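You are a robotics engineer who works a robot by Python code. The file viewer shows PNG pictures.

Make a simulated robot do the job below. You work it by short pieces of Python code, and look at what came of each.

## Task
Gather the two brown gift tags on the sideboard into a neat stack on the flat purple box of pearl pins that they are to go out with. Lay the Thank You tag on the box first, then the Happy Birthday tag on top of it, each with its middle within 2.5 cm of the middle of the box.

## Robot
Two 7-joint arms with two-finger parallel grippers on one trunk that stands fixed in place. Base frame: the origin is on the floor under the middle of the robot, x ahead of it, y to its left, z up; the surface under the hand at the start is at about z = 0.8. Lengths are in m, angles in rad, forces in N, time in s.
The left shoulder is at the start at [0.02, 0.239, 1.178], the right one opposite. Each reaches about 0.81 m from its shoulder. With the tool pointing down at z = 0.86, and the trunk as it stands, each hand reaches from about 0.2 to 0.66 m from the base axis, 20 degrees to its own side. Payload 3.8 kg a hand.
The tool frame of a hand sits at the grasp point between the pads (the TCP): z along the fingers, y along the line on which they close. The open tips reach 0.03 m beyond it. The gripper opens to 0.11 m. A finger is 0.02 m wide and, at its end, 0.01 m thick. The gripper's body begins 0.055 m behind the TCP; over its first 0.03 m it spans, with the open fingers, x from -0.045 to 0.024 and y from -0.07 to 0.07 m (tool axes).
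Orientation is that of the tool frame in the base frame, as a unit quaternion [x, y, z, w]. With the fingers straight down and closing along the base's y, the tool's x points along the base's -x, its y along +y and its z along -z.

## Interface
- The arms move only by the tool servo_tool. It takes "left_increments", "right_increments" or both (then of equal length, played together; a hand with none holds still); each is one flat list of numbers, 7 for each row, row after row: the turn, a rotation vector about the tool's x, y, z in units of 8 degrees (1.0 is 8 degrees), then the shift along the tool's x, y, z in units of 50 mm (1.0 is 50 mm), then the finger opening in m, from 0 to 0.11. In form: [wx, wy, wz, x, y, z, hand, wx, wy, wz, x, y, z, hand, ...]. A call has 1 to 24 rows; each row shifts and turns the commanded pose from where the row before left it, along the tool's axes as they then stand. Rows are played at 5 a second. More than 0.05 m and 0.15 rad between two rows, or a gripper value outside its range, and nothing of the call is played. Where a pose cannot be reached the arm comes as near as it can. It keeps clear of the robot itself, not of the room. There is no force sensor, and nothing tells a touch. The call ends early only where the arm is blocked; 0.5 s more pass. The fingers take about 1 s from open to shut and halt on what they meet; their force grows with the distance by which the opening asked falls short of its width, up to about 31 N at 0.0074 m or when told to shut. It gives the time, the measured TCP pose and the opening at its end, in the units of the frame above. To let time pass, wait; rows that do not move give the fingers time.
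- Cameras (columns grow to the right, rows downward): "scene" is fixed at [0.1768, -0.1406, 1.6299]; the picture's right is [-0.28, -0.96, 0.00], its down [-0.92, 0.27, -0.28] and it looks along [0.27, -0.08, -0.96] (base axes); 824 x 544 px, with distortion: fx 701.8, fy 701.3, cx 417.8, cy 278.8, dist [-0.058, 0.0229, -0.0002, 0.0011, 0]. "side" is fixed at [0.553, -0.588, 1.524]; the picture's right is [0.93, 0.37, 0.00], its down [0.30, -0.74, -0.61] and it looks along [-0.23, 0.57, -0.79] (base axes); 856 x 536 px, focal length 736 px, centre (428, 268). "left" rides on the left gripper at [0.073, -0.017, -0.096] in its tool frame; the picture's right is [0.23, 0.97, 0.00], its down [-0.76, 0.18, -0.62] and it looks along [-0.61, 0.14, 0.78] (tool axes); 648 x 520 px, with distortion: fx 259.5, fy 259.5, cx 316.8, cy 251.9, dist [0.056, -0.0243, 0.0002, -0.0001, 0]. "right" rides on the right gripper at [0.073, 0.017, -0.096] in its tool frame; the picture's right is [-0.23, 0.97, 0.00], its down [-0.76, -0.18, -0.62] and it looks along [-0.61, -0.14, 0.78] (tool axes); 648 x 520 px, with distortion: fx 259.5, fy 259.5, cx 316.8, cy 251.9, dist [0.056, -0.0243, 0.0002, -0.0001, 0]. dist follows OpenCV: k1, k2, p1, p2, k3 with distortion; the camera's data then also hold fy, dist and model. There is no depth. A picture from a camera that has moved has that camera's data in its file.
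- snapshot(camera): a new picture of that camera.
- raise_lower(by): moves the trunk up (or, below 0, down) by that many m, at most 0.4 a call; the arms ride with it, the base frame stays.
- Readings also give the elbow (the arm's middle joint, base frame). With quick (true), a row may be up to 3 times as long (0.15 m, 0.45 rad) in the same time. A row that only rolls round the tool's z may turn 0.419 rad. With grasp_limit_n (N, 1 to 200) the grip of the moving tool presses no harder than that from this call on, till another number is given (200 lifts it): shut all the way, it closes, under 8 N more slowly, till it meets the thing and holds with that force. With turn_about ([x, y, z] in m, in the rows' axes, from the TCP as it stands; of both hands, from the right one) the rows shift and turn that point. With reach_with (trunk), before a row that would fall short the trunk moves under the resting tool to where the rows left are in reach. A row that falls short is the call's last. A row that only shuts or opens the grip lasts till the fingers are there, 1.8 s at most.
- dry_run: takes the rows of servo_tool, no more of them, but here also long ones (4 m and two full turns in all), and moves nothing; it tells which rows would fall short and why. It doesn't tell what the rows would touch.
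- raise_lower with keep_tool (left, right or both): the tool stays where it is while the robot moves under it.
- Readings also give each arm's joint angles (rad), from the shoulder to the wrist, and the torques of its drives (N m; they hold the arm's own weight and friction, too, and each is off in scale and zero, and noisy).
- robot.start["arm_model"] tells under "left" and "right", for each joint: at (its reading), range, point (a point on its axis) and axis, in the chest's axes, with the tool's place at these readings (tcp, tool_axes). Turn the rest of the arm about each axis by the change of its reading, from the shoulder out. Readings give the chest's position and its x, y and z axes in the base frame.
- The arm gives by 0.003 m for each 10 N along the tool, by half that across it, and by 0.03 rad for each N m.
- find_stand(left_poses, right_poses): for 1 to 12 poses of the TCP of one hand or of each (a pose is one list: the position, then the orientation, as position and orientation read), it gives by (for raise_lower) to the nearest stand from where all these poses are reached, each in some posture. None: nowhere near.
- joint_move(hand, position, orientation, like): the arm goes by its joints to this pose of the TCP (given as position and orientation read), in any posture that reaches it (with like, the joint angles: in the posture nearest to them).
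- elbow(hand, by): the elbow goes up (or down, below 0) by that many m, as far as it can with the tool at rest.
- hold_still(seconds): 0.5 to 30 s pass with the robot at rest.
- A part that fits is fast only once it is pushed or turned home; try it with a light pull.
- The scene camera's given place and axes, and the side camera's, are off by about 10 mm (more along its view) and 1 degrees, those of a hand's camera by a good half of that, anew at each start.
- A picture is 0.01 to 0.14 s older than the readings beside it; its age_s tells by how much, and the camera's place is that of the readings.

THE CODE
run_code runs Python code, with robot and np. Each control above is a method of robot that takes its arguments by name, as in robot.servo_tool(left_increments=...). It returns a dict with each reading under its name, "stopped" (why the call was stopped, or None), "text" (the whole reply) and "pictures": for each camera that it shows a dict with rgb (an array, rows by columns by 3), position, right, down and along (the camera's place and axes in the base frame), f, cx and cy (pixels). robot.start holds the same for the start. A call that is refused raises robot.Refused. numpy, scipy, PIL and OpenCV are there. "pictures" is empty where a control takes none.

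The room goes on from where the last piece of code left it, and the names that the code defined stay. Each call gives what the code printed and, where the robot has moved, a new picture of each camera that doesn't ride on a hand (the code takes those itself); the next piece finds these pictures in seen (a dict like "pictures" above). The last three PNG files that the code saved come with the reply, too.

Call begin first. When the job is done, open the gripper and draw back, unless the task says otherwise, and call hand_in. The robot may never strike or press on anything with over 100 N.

Request:
begin()

```text
The code runs in /workdir/runs/start0.
clock: 0.0
left_position: [0.4217, 0.0035, 1.0762]
left_orientation: [0.0, 1.0, 0.0, 0.0]
left_opening: 0.1101
left_joint angles: [1.599, 0.225, -1.335, 1.607, -1.534, 1.81, -1.752]
left_joint torques: [17.91, 0.49, 6.95, 0.3, -0.02, 0.09, -0.03]
left_elbow: [0.3393, 0.284, 1.1934]
right_position: [0.4135, -0.4379, 1.102]
right_orientation: [0.0, 1.0, 0.0, 0.0]
right_opening: 0.1099
right_joint angles: [-0.428, 2.175, 0.33, 1.695, 2.101, -1.358, 0.297]
right_joint torques: [9.86, 10.41, 5.81, -2.74, 0.27, -0.18, -0.04]
right_elbow: [0.1268, -0.4972, 1.3421]
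trunk travel left (down, up): [-0.275, 0.295]
chest position: [0.0008, 0.0001, 1.1778]
chest axes: [[1.0, 0.0, 0.0], [0.0, 1.0, 0.0], [0.0, 0.0, 1.0]]
at 0 s; pictures: scene, side
```

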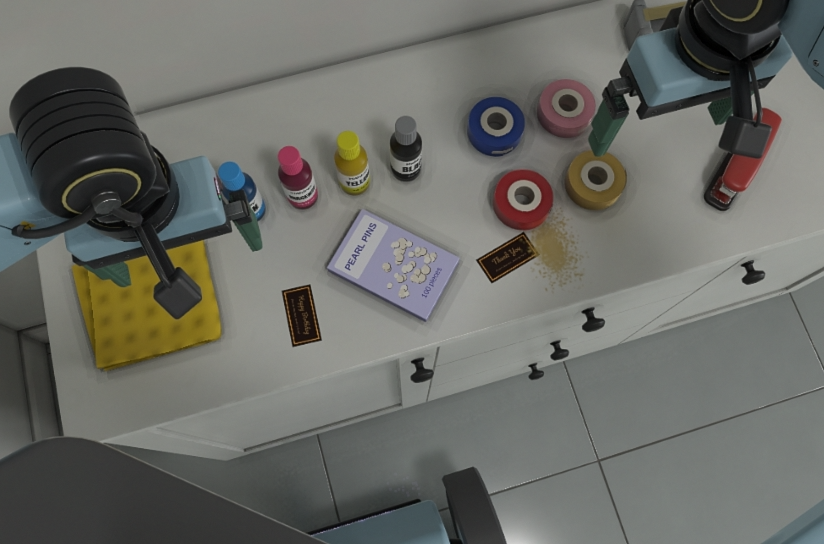

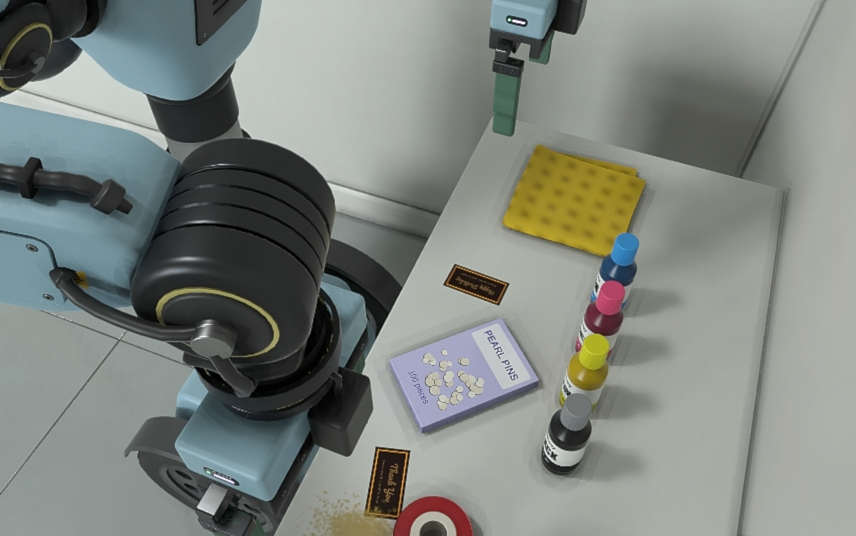

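```python
from PIL import Image
import cv2
print(robot.start.keys())
print(robot.start['text'])
print(robot.start['arm_model'])
P={}
for c in ['scene','side','left','right']:
    r=robot.snapshot(camera=c)
    P[c]=r['pictures'][c]
    print(c,{k:v for k,v in P[c].items() if k!='rgb'})
Image.fromarray(P['left']['rgb']).resize((1296,1040),Image.BICUBIC).save('l.png')
Image.fromarray(P['right']['rgb']).resize((1296,1040),Image.BICUBIC).save('r.png')
Image.fromarray(P['scene']['rgb']).crop((250,150,650,400)).resize((1600,1000),Image.BICUBIC).save('s.png')
```

```text
dict_keys(['stopped', 'text', 'clock', 'left_position', 'left_orientation', 'left_opening', 'left_joint angles', 'left_joint torques', 'left_elbow', 'right_position', 'right_orientation', 'right_opening', 'right_joint angles', 'right_joint torques', 'right_elbow', 'trunk travel left (down, up)', 'chest position', 'chest axes', 'pictures', 'arm_model'])
clock: 0.0
left_position: [0.4217, 0.0035, 1.0762]
left_orientation: [0.0, 1.0, 0.0, 0.0]
left_opening: 0.1101
left_joint angles: [1.599, 0.225, -1.335, 1.607, -1.534, 1.81, -1.752]
left_joint torques: [17.91, 0.49, 6.95, 0.3, -0.02, 0.09, -0.03]
left_elbow: [0.3393, 0.284, 1.1934]
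right_position: [0.4135, -0.4379, 1.102]
right_orientation: [0.0, 1.0, 0.0, 0.0]
right_opening: 0.1099
right_joint angles: [-0.428, 2.175, 0.33, 1.695, 2.101, -1.358, 0.297]
right_joint torques: [9.86, 10.41, 5.81, -2.74, 0.27, -0.18, -0.04]
right_elbow: [0.1268, -0.4972, 1.3421]
trunk travel left (down, up): [-0.275, 0.295]
chest position: [0.0008, 0.0001, 1.1778]
chest axes: [[1.0, 0.0, 0.0], [0.0, 1.0, 0.0], [0.0, 0.0, 1.0]]
{'left': {'at': [1.59802, 0.22585, -1.3357, 1.60797, -1.53484, 1.8106, -1.75196], 'range': [[-1.15192, 2.96706], [-0.40143, 2.56563], [-2.56563, 2.56563], [0.03491, 2.51327], [-2.86234, 2.86234], [-2.00713, 2.00713], [-3.00197, 3.00197]], 'point': [[0.02, 0.1698, 0.0], [0.02, 0.2388, 0.0], [0.1142, 0.2605, 0.0026], [0.3403, 0.283, 0.0156], [0.3861, 0.1976, 0.0393], [0.4215, 0.0042, 0.0874], [0.4215, 0.0042, 0.0324]], 'axis': [[0.0, -1.0, 0.0], [-0.0272, 0.0, 0.9996], [-0.9742, -0.224, -0.0265], [0.0786, -0.227, -0.9707], [-0.1751, 0.9554, -0.2376], [0.9836, 0.1804, 0.0004], [-0.0004, 0.0001, 1.0]], 'slides': [False, False, False, False, False, False, False], 'tcp': [0.4216, 0.0042, -0.1026], 'tool_axes': [[-1.0, -0.0002, -0.0004], [-0.0002, 1.0, -0.0001], [0.0004, -0.0001, -1.0]]}, 'right': {'at': [-0.42708, 2.17398, 0.32969, 1.69524, 2.1005, -1.35717, 0.29601], 'range': [[-1.15192, 2.96706], [-0.40143, 2.56563], [-2.56563, 2.56563], [0.03491, 2.51327], [-2.86234, 2.86234], [-2.00713, 2.00713], [-3.00197, 3.00197]], 'point': [[0.02, -0.1698, 0.0], [0.02, -0.2388, 0.0], [0.0427, -0.3185, 0.0499], [0.1245, -0.4989, 0.1621], [0.224, -0.4953, 0.1565], [0.4132, -0.4377, 0.1135], [0.4132, -0.4377, 0.0585]], 'axis': [[0.0, -1.0, 0.0], [-0.9102, 0.0, 0.4141], [0.2349, -0.8235, 0.5163], [0.028, 0.5367, 0.8433], [0.9349, 0.2845, -0.2121], [0.2911, -0.9567,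 -0.0001], [-0.0001, 0.0, -1.0]], 'slides': [False, False, False, False, False, False, False], 'tcp': [0.4132, -0.4377, -0.0765], 'tool_axes': [[-1.0, 0.0007, 0.0001], [0.0007, 1.0, 0.0], [-0.0001, 0.0, -1.0]]}}
scene {'position': array([ 0.1768, -0.1406,  1.6299]), 'right': array([-0.2766, -0.961 ,  0.    ]), 'down': array([-0.9219,  0.2654, -0.2821]), 'along': array([ 0.2711, -0.078 , -0.9594]), 'f': 701.8, 'cx': 417.8, 'cy': 278.8, 'fy': 701.3, 'dist': array([-0.058 ,  0.0229, -0.0002,  0.0011,  0.    ]), 'model': 'radial', 'age_s': 0.136}
side {'position': array([ 0.553, -0.588,  1.524]), 'right': array([0.928 , 0.3725, 0.    ]), 'down': array([ 0.2952, -0.7354, -0.61  ]), 'along': array([-0.2272,  0.5661, -0.7924]), 'f': 736.3, 'cx': 428.0, 'cy': 268.0, 'age_s': 0.108}
left {'position': array([ 0.3503, -0.0117,  1.1718]), 'right': array([-2.270e-01,  9.739e-01, -7.000e-04]), 'down': array([0.7616, 0.178 , 0.6231]), 'along': array([ 0.6069,  0.1409, -0.7822]), 'f': 259.5, 'cx': 316.8, 'cy': 251.9, 'fy': 259.5, 'dist': array([ 0.056 , -0.0243,  0.0002, -0.0001,  0.    ]), 'model': 'radial', 'age_s': 0.109}
right {'position': array([ 0.3397, -0.4216,  1.1974]), 'right': array([ 0.2294,  0.9734, -0.0013]), 'down': array([ 0.7607, -0.1785,  0.6241]), 'along': array([ 0.6073, -0.1441, -0.7813]), 'f': 259.5, 'cx': 316.8, 'cy': 251.9, 'fy': 259.5, 'dist': array([ 0.056 , -0.0243,  0.0002, -0.0001,  0.    ]), 'model': 'radial', 'age_s': 0.13}
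at 0 s; pictures: l.png, r.png, s.png
```

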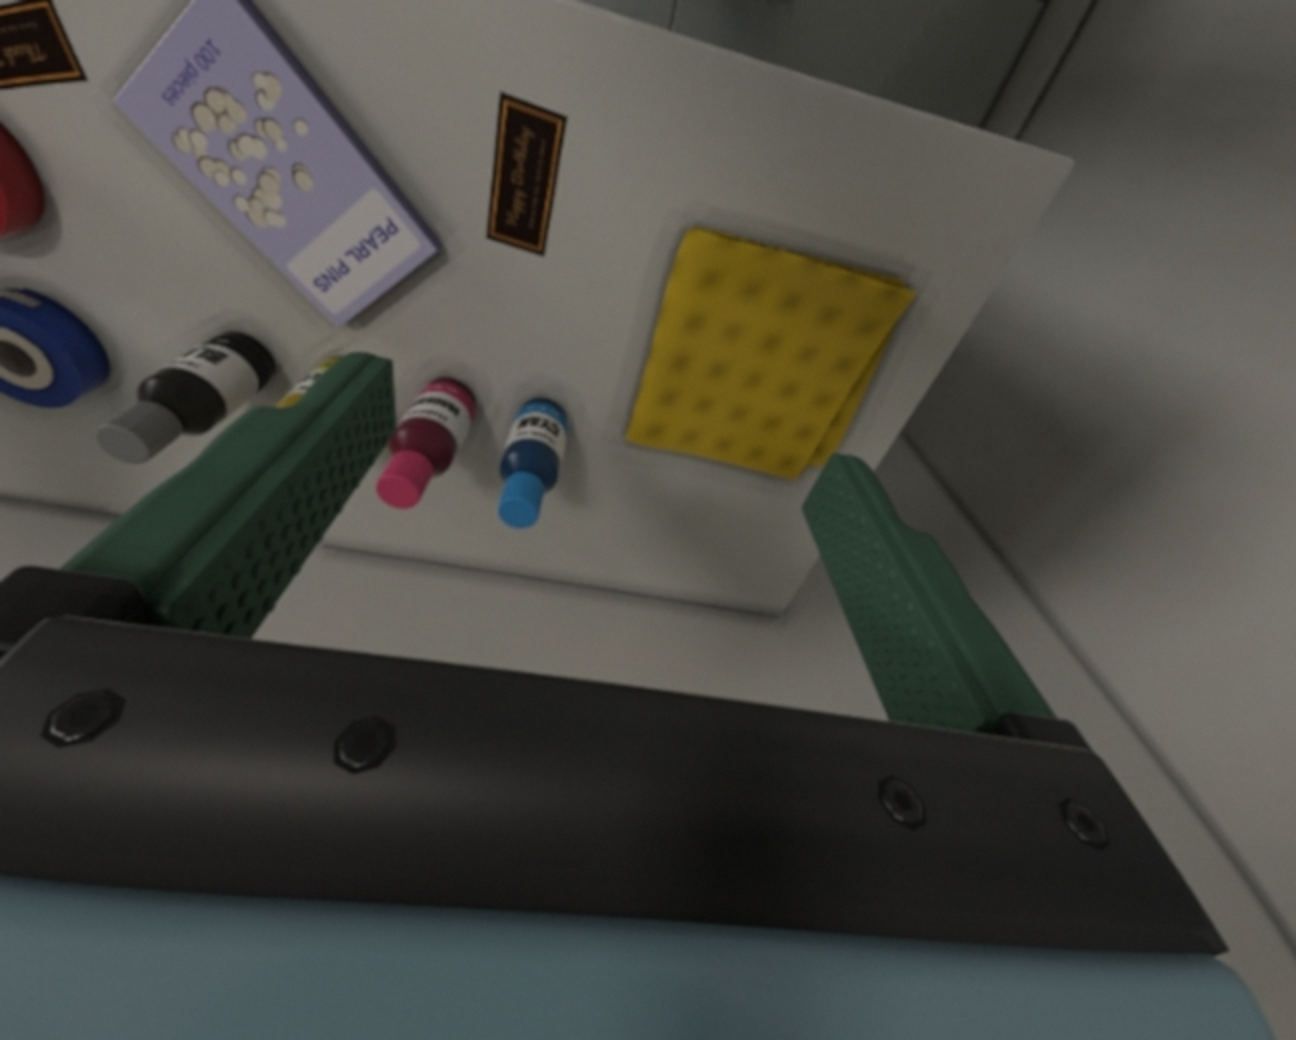

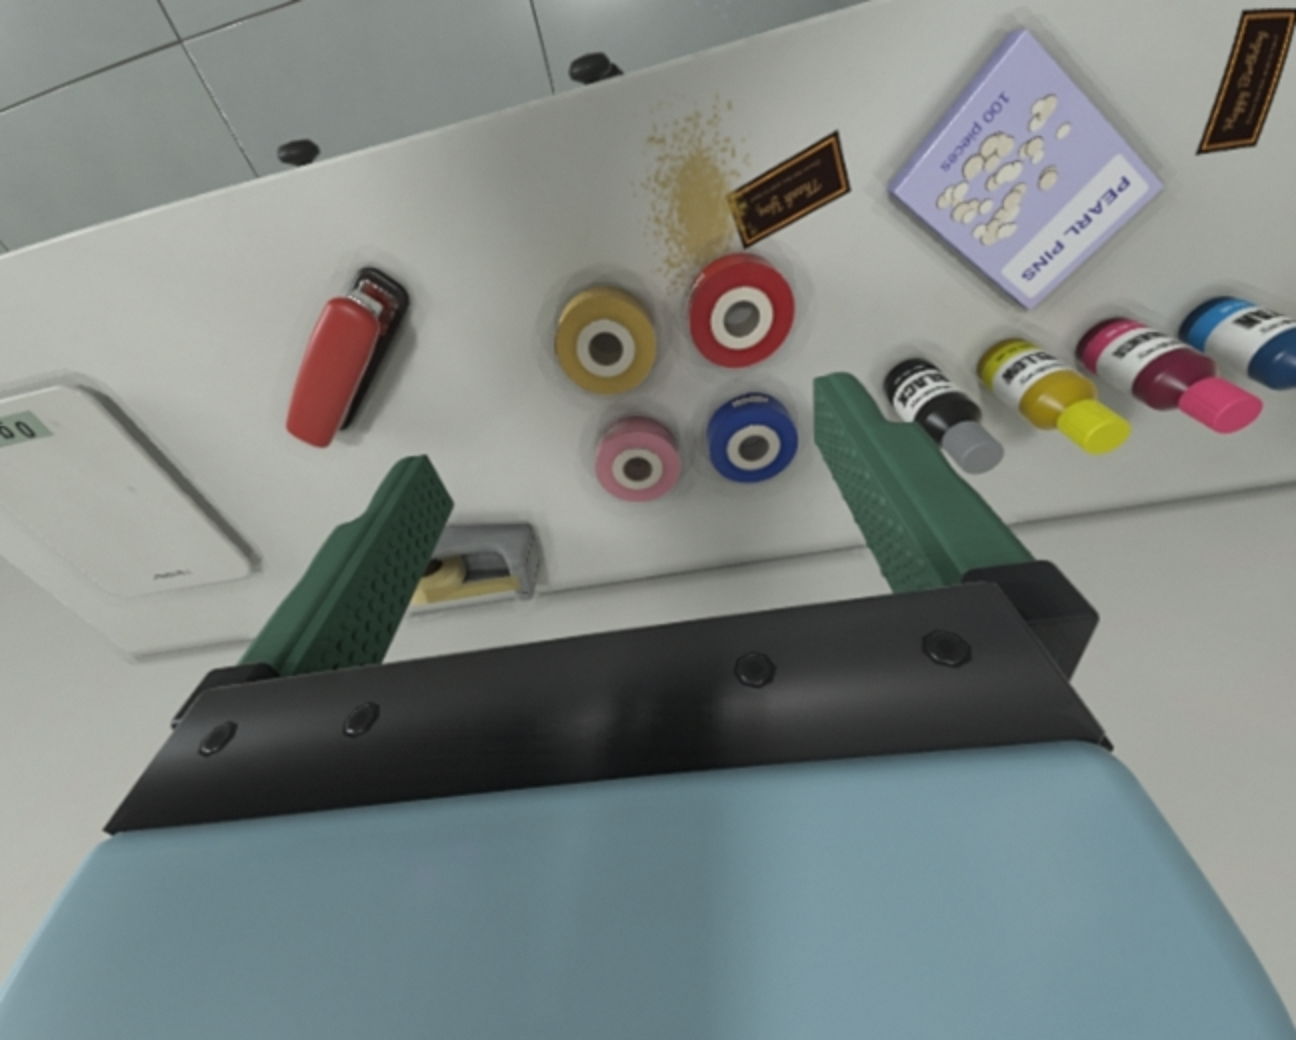

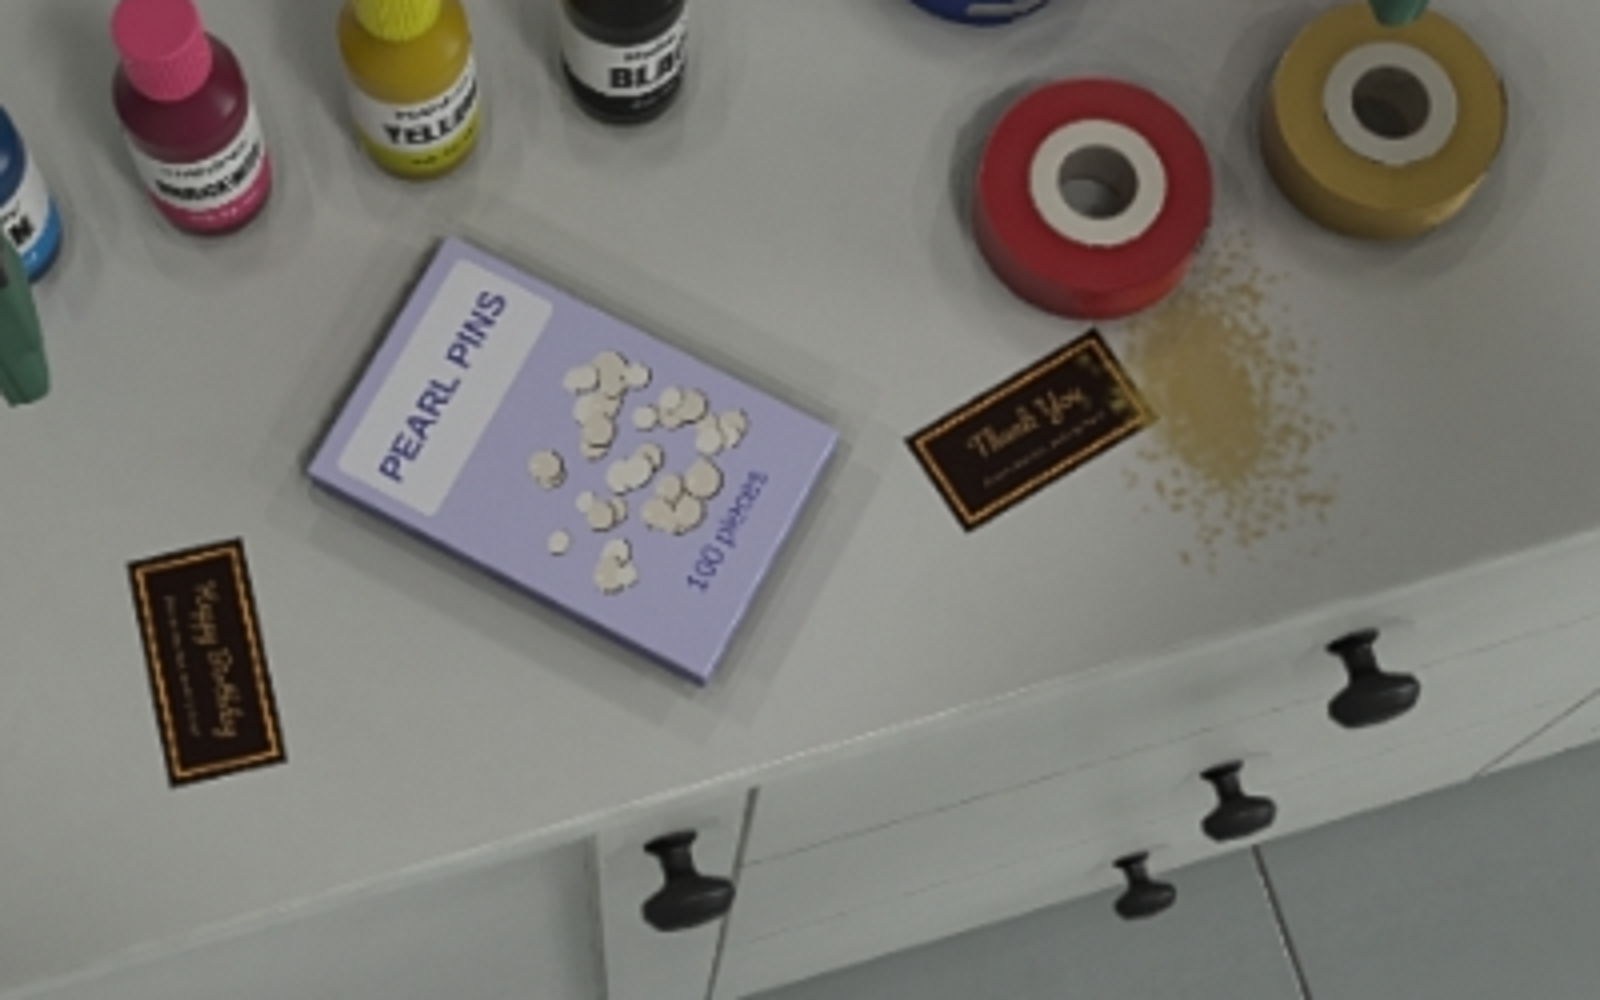

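```python
from scipy.spatial.transform import Rotation as Rot
def Kd(c):
    K=np.array([[c['f'],0,c['cx']],[0,c.get('fy',c['f']),c['cy']],[0,0,1.]])
    return K,np.array(c.get('dist',np.zeros(5)),float)
def ray(c,u,v):
    K,d=Kd(c)
    x,y=cv2.undistortPoints(np.array([[[u,v]]],float),K,d)[0,0]
    r=x*np.array(c['right'])+y*np.array(c['down'])+np.array(c['along'])
    return np.array(c['position']),r/np.linalg.norm(r)
def onz(c,u,v,z):
    o,r=ray(c,u,v); return o+r*(z-o[2])/r[2]
def proj(c,p):
    K,d=Kd(c); p=np.atleast_2d(p)-np.array(c['position'])
    q=p@np.array([c['right'],c['down'],c['along']]).T
    return cv2.projectPoints(q,np.zeros(3),np.zeros(3),K,d)[0][:,0]
def tri(obs):
    A=np.zeros((3,3));b=np.zeros(3);rs=[]
    for c,u,v in obs:
        o,r=ray(c,u,v);M=np.eye(3)-np.outer(r,r);A+=M;b+=M@o;rs.append((o,M))
    p=np.linalg.solve(A,b)
    return p,[round(float(np.linalg.norm(M@(p-o))),4) for o,M in rs]
np.set_printoptions(precision=4,suppress=True,linewidth=150)
def S(u,v): return (P['scene'],250+(u+.5)/4-.5,150+(v+.5)/4-.5)
def L(u,v): return (P['left'],(u+.5)/2-.5,(v+.5)/2-.5)
def Rr(u,v): return (P['right'],(u+.5)/2-.5,(v+.5)/2-.5)
def D(u,v): return (P['side'],u,v)
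pts={'HB1':[S(127,563),L(545,255),D(500,306),Rr(1256,146)],
'HB2':[S(241,538),L(486,237),D(509,283),Rr(1197,154)],
'HB3':[S(287,762),L(501,92),D(455,264),Rr(1242,11)],
'HB4':[S(171,788),L(567,117),D(443,284)],
'TY1':[S(904,438),L(87,80),Rr(851,191),D(410,450)],
'TY2':[S(1096,327),Rr(745,248),D(400,519)],
'TY3':[S(1160,418),Rr(727,194),D(364,516)],
'TY4':[S(967,532),Rr(838,130),D(376,447)],
'B1':[S(447,236),L(338,325),Rr(1030,307),D(539,380)],
'B2':[S(838,432),L(114,101),Rr(891,187),D(421,428)],
'B3':[S(704,680),Rr(1024,29),D(389,358)],
'B4':[S(308,468),L(440,250),Rr(1163,186),D(499,318)]}
for k,o in pts.items():
    print(k,*tri(o))
    print('    ',*[onz(*x,0.8 if k[0]!='B' else 0.815)[:2] for x in o])
for x in [S(0,995),S(800,760),S(1599,525),L(560,0),L(1074,160),Rr(0,256),Rr(870,0),D(493,119),D(276,535)]:
    print(onz(*x,0.8))
```

```text
HB1 [ 0.4517 -0.0513  0.7799] [0.0111, 0.0018, 0.0243, 0.0166]
     [ 0.4434 -0.0427] [ 0.4483 -0.0492] [ 0.4465 -0.0919] [ 0.459  -0.0523]
HB2 [ 0.4466 -0.0813  0.8104] [0.0084, 0.0047, 0.0149, 0.0148]
     [ 0.4415 -0.0784] [ 0.4466 -0.0872] [ 0.4459 -0.0554] [ 0.4562 -0.0883]
HB3 [ 0.3754 -0.0768  0.8084] [0.0078, 0.0055, 0.015, 0.0145]
     [ 0.3694 -0.0752] [ 0.372  -0.0823] [ 0.3743 -0.0524] [ 0.384  -0.0852]
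HB4 [ 0.3725 -0.0469  0.7598] [0.0142, 0.0049, 0.0157]
     [ 0.3713 -0.0397] [ 0.3744 -0.0454] [ 0.3716 -0.0868]
TY1 [ 0.4193 -0.2956  0.8008] [0.0117, 0.0059, 0.0075, 0.0049]
     [ 0.4159 -0.2842] [ 0.4179 -0.3032] [ 0.4267 -0.2975] [ 0.4172 -0.3   ]
TY2 [ 0.44  -0.363  0.786] [0.0059, 0.0079, 0.007]
     [ 0.4343 -0.3533] [ 0.444  -0.3674] [ 0.4359 -0.37  ]
TY3 [ 0.405  -0.3726  0.7839] [0.0052, 0.007, 0.0074]
     [ 0.4001 -0.3629] [ 0.4091 -0.3759] [ 0.4018 -0.3805]
TY4 [ 0.3862 -0.3011  0.7849] [0.0045, 0.0076, 0.0076]
     [ 0.3815 -0.2937] [ 0.3918 -0.3062] [ 0.3829 -0.3101]
B1 [ 0.5211 -0.1744  0.8123] [0.0111, 0.0049, 0.0072, 0.0036]
     [ 0.5144 -0.1644] [ 0.5213 -0.1786] [ 0.5269 -0.1781] [ 0.519  -0.1792]
B2 [ 0.4227 -0.2745  0.8128] [0.0115, 0.0058, 0.0058, 0.0041]
     [ 0.419  -0.2628] [ 0.4223 -0.2801] [ 0.4272 -0.2782] [ 0.4213 -0.2793]
B3 [ 0.3603 -0.2064  0.8027] [0.004, 0.0087, 0.0073]
     [ 0.3558 -0.2018] [ 0.3679 -0.2145] [ 0.3565 -0.2147]
B4 [ 0.458  -0.111   0.8101] [0.0077, 0.0019, 0.0094, 0.007]
     [ 0.4527 -0.1044] [ 0.4569 -0.1116] [ 0.4661 -0.1153] [ 0.4529 -0.1186]
[0.3248 0.0234 0.8   ]
[ 0.3274 -0.2237  0.8   ]
[ 0.3294 -0.4828  0.8   ]
[ 0.3286 -0.0556  0.8   ]
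[0.3285 0.248  0.8   ]
[ 0.3321 -0.874   0.8   ]
[ 0.3373 -0.2902  0.8   ]
[0.3311 0.2213 0.8   ]
[ 0.3303 -0.4291  0.8   ]
at 0 s; pictures: none, as the robot has not moved
```

```python
import time
ST={'r':robot.start}
CMD={h:[np.array(robot.start[h+'_position'],float),Rot.from_quat(robot.start[h+'_orientation'])] for h in ['left','right']}
OP={'left':0.11,'right':0.11}
def meas(h):
    r=ST['r']; return np.array(r[h+'_position'],float),Rot.from_quat(r[h+'_orientation'])
def sync(h):
    CMD[h]=list(meas(h))
def mkrows(p0,R0,p1,R1,o0,o1,step=0.03,rstep=0.12,n=None):
    rv=(R0.inv()*R1).as_rotvec()
    if n is None: n=max(1,int(np.ceil(np.linalg.norm(p1-p0)/step-1e-9)),int(np.ceil(np.linalg.norm(rv)/rstep-1e-9)))
    rows=[];R=R0
    for i in range(n):
        d=R.inv().apply((p1-p0)/n)
        rows.append(list(rv/n/np.radians(8))+list(d/0.05)+[float(o0+(o1-o0)*(i+1)/n)])
        R=R*Rot.from_rotvec(rv/n)
    return rows
def flat(rows): return [float(x) for r in rows for x in r]
def report(h):
    p,R=meas(h);r=ST['r']
    print(h,'t=%.1f'%r['clock'],'p',p,'err mm',np.round((p-CMD[h][0])*1000,1),'rot err',np.round((R*CMD[h][1].inv()).as_rotvec(),3),'open',r[h+'_opening'],'stop',r['stopped'])
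def play(h,rows,**kw):
    for i in range(0,len(rows),24):
        r=robot.servo_tool(**{h+'_increments':flat(rows[i:i+24])},**kw); ST['r']=r
        if r['stopped']:
            print('STOPPED',r['text']); return False
    return True
def go(h,p=None,R=None,o=None,step=0.03,rstep=0.12,n=None,quiet=False,**kw):
    p0,R0=CMD[h]
    p=p0 if p is None else np.array(p,float); R=R0 if R is None else R
    o=OP[h] if o is None else o
    rows=mkrows(p0,R0,p,R,OP[h],o,step,rstep,n)
    ok=play(h,rows,**kw)
    CMD[h]=[p,R];OP[h]=o
    if not quiet or not ok: report(h)
    if not ok: sync(h); raise RuntimeError('stopped')
def dry(h,p,R):
    p0,R0=CMD[h]
    rows=mkrows(p0,R0,np.array(p,float),R,OP[h],OP[h],0.04,0.14)
    if len(rows)>24: rows=mkrows(p0,R0,np.array(p,float),R,OP[h],OP[h],n=24)
    print(robot.dry_run(**{h+'_increments':flat(rows)})['text'])
DOWN=Rot.from_quat([0,1,0,0])
def yaw(deg): return Rot.from_euler('z',deg,degrees=True)*DOWN
SH=[]
def snap(c,name=None,scale=2,crop=None):
    r=robot.snapshot(camera=c); pic=r['pictures'][c]
    pic=dict(pic); pic['cam']=c
    if c in('left','right'): pic['tp'],pic['tR']=meas(c)
    SH.append(pic)
    if name: show(pic,name,scale,crop)
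    print('shot',len(SH)-1,c)
    return pic
def show(pic,name,scale=2,crop=None):
    im=Image.fromarray(pic['rgb'])
    if crop: im=im.crop(crop)
    im.resize((int(im.width*scale),int(im.height*scale)),Image.BICUBIC).save(name)
go('right',[0.42,-0.32,1.0],DOWN)
print(ST['r']['text'])
snap('right','a.png')
go('right',[0.43,-0.31,0.92],DOWN)
snap('right','b.png');
```

```text
right t=1.7 p [ 0.4184 -0.3187  0.9999] err mm [-1.6  1.3 -0.1] rot err [-0.002  0.002 -0.002] open 0.1099 stop None
clock: 1.7
left_position: [0.4216, 0.0033, 1.0762]
left_orientation: [0.0, 1.0, 0.0, 0.0]
left_opening: 0.1101
left_joint angles: [1.599, 0.225, -1.335, 1.607, -1.534, 1.812, -1.752]
left_joint torques: [18.59, 0.4, 7.31, 0.26, -0.02, 0.1, -0.03]
left_elbow: [0.3393, 0.284, 1.1934]
right_position: [0.4184, -0.3187, 0.9999]
right_orientation: [0.001, 1.0, -0.001, -0.001]
right_opening: 0.1099
right_joint angles: [-0.731, 2.361, 0.443, 1.908, 2.028, -1.011, 0.663]
right_joint torques: [12.36, 5.29, 5.06, -2.09, 0.26, -0.1, -0.09]
right_elbow: [0.1976, -0.4587, 1.3351]
right joints allow a turn about the tool's z of: [2.443, -3.665]
trunk travel left (down, up): [-0.275, 0.295]
chest position: [0.0007, -0.0002, 1.1773]
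chest axes: [[1.0, 0.0, 0.0001], [0.0, 1.0, 0.0003], [-0.0001, -0.0003, 1.0]]
shot 0 right
right t=2.8 p [ 0.4308 -0.3078  0.9205] err mm [0.8 2.2 0.5] rot err [0.    0.002 0.   ] open 0.1099 stop None
shot 1 right
at 3 s; pictures: scene, side, a.png, b.png
```

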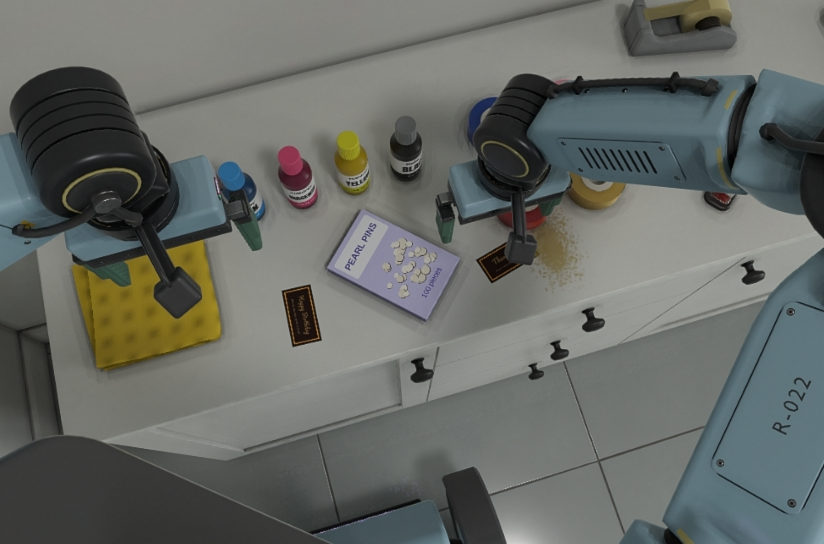

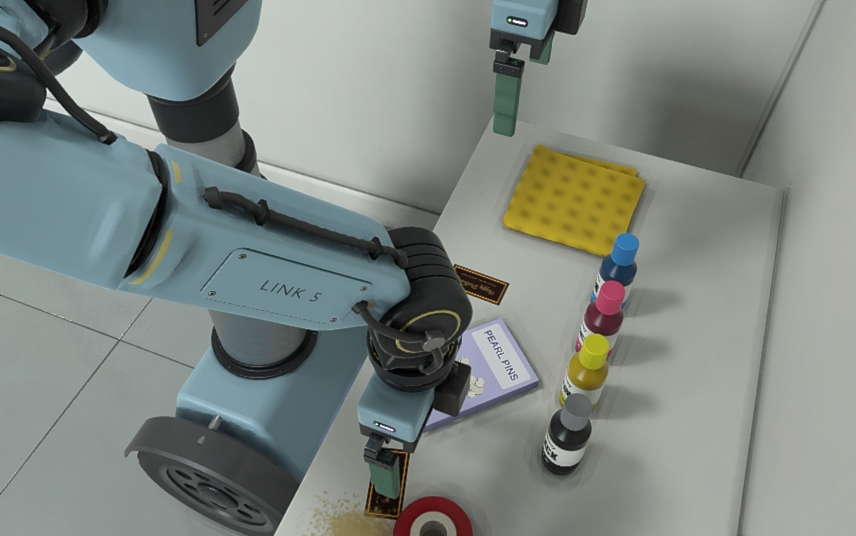

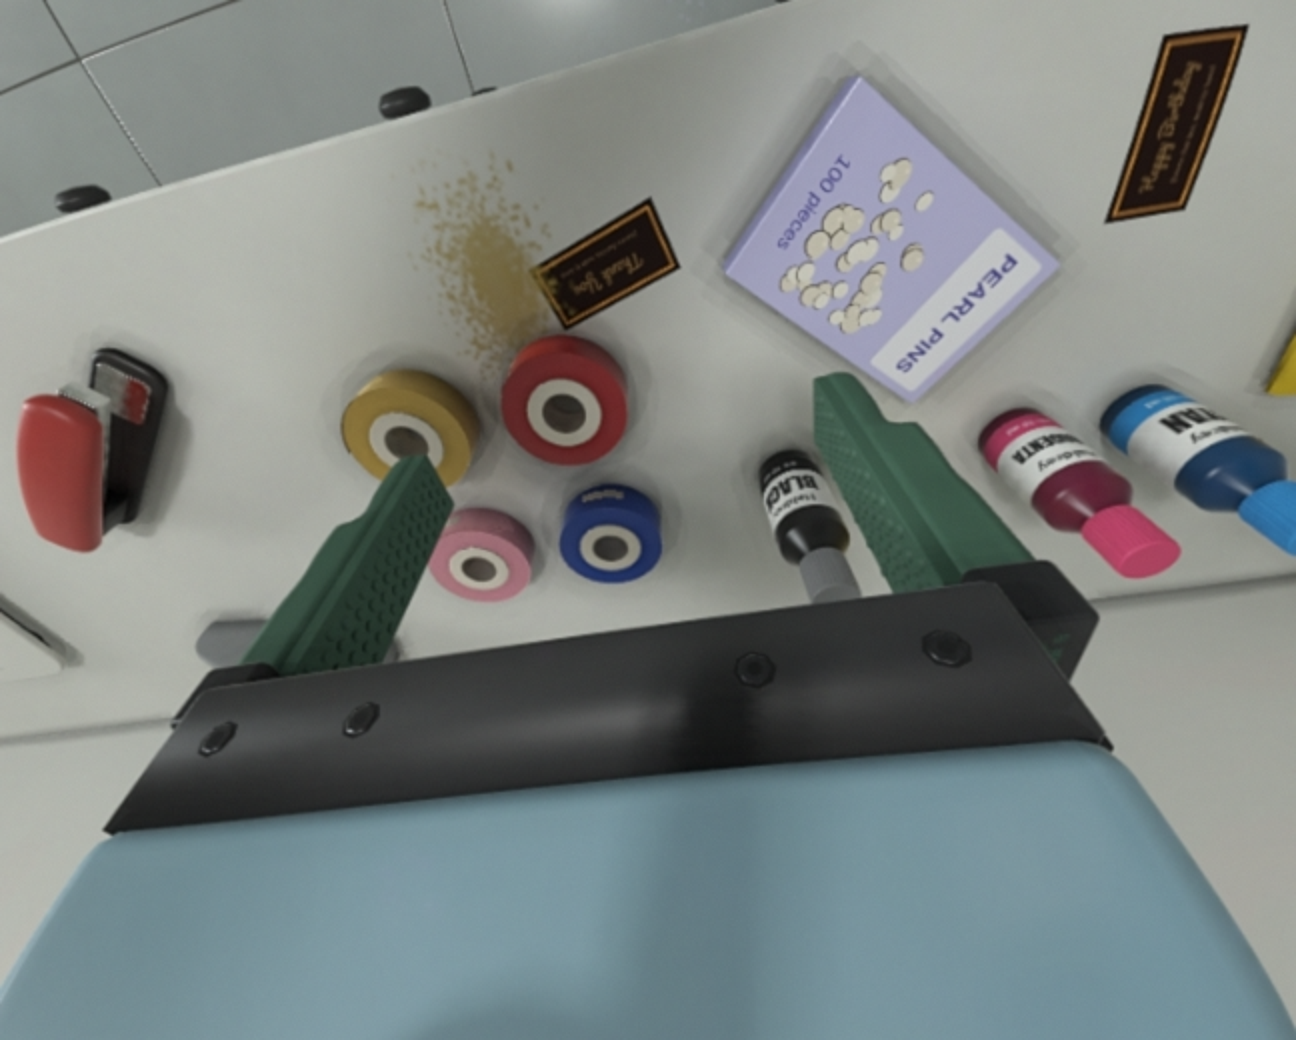

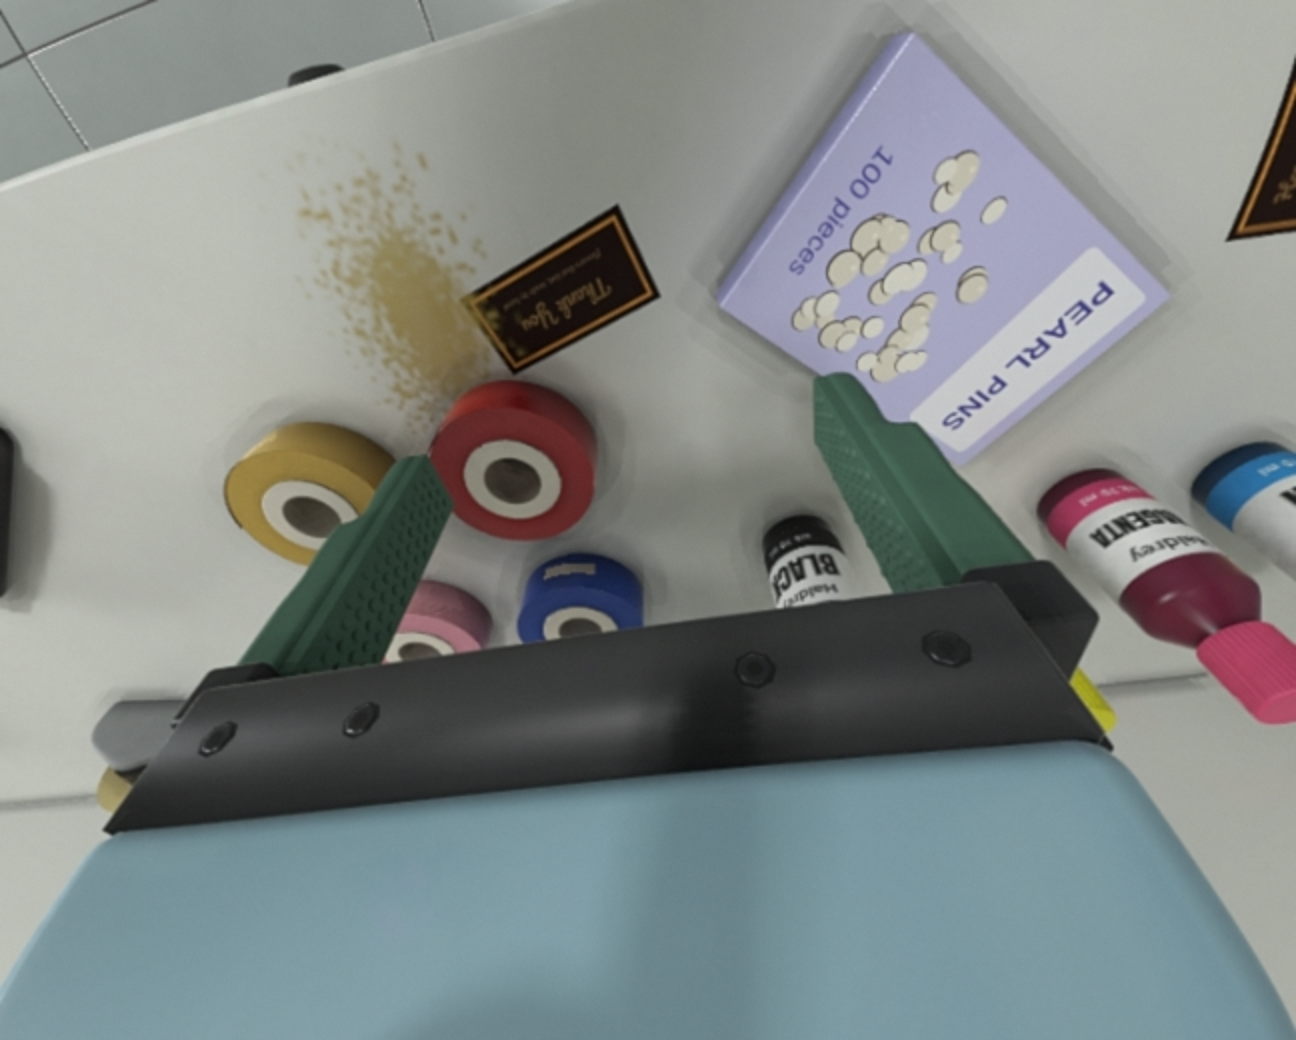

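```python
go('right',[0.41,-0.35,0.93],yaw(-40))
snap('right','a.png')
go('right',[0.41,-0.36,0.90],yaw(-75))
snap('right','b.png')
go('right',[0.41,-0.33,0.97],yaw(-110))
snap('right','c.png')
print(ST['r']['text'])
```

```text
right t=4.3 p [ 0.4083 -0.3504  0.9299] err mm [-1.7 -0.4 -0.1] rot err [ 0.001 -0.004 -0.004] open 0.1099 stop None
shot 2 right
right t=6.0 p [ 0.4092 -0.3592  0.8992] err mm [-0.8  0.8 -0.8] rot err [-0.001 -0.002  0.002] open 0.1099 stop None
shot 3 right
right t=7.7 p [ 0.4098 -0.3296  0.9696] err mm [-0.2  0.4 -0.4] rot err [0.    0.    0.001] open 0.1099 stop None
shot 4 right
clock: 7.7
left_position: [0.4216, 0.0033, 1.076]
left_orientation: [0.0, 1.0, 0.0, 0.0]
left_opening: 0.1101
left_joint angles: [1.597, 0.227, -1.337, 1.609, -1.536, 1.81, -1.752]
left_joint torques: [18.09, 0.29, 7.02, -0.02, -0.08, 0.11, -0.04]
left_elbow: [0.3428, 0.2799, 1.1955]
right_position: [0.4098, -0.3296, 0.9696]
right_orientation: [0.819, 0.574, 0.0, 0.0]
right_opening: 0.1099
right_joint angles: [-0.756, 2.356, 0.367, 1.937, 1.981, -0.916, 2.587]
right_joint torques: [11.35, 5.45, 4.75, -2.17, 0.34, -0.1, -0.09]
right_elbow: [0.2003, -0.4595, 1.3319]
right joints allow a turn about the tool's z of: [0.524, -5.585]
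trunk travel left (down, up): [-0.275, 0.295]
chest position: [-0.0001, 0.0004, 1.1789]
chest axes: [[1.0, 0.0, 0.0], [0.0, 1.0, 0.0002], [0.0, -0.0002, 1.0]]
at 8 s; pictures: scene, side, a.png, b.png, c.png
```

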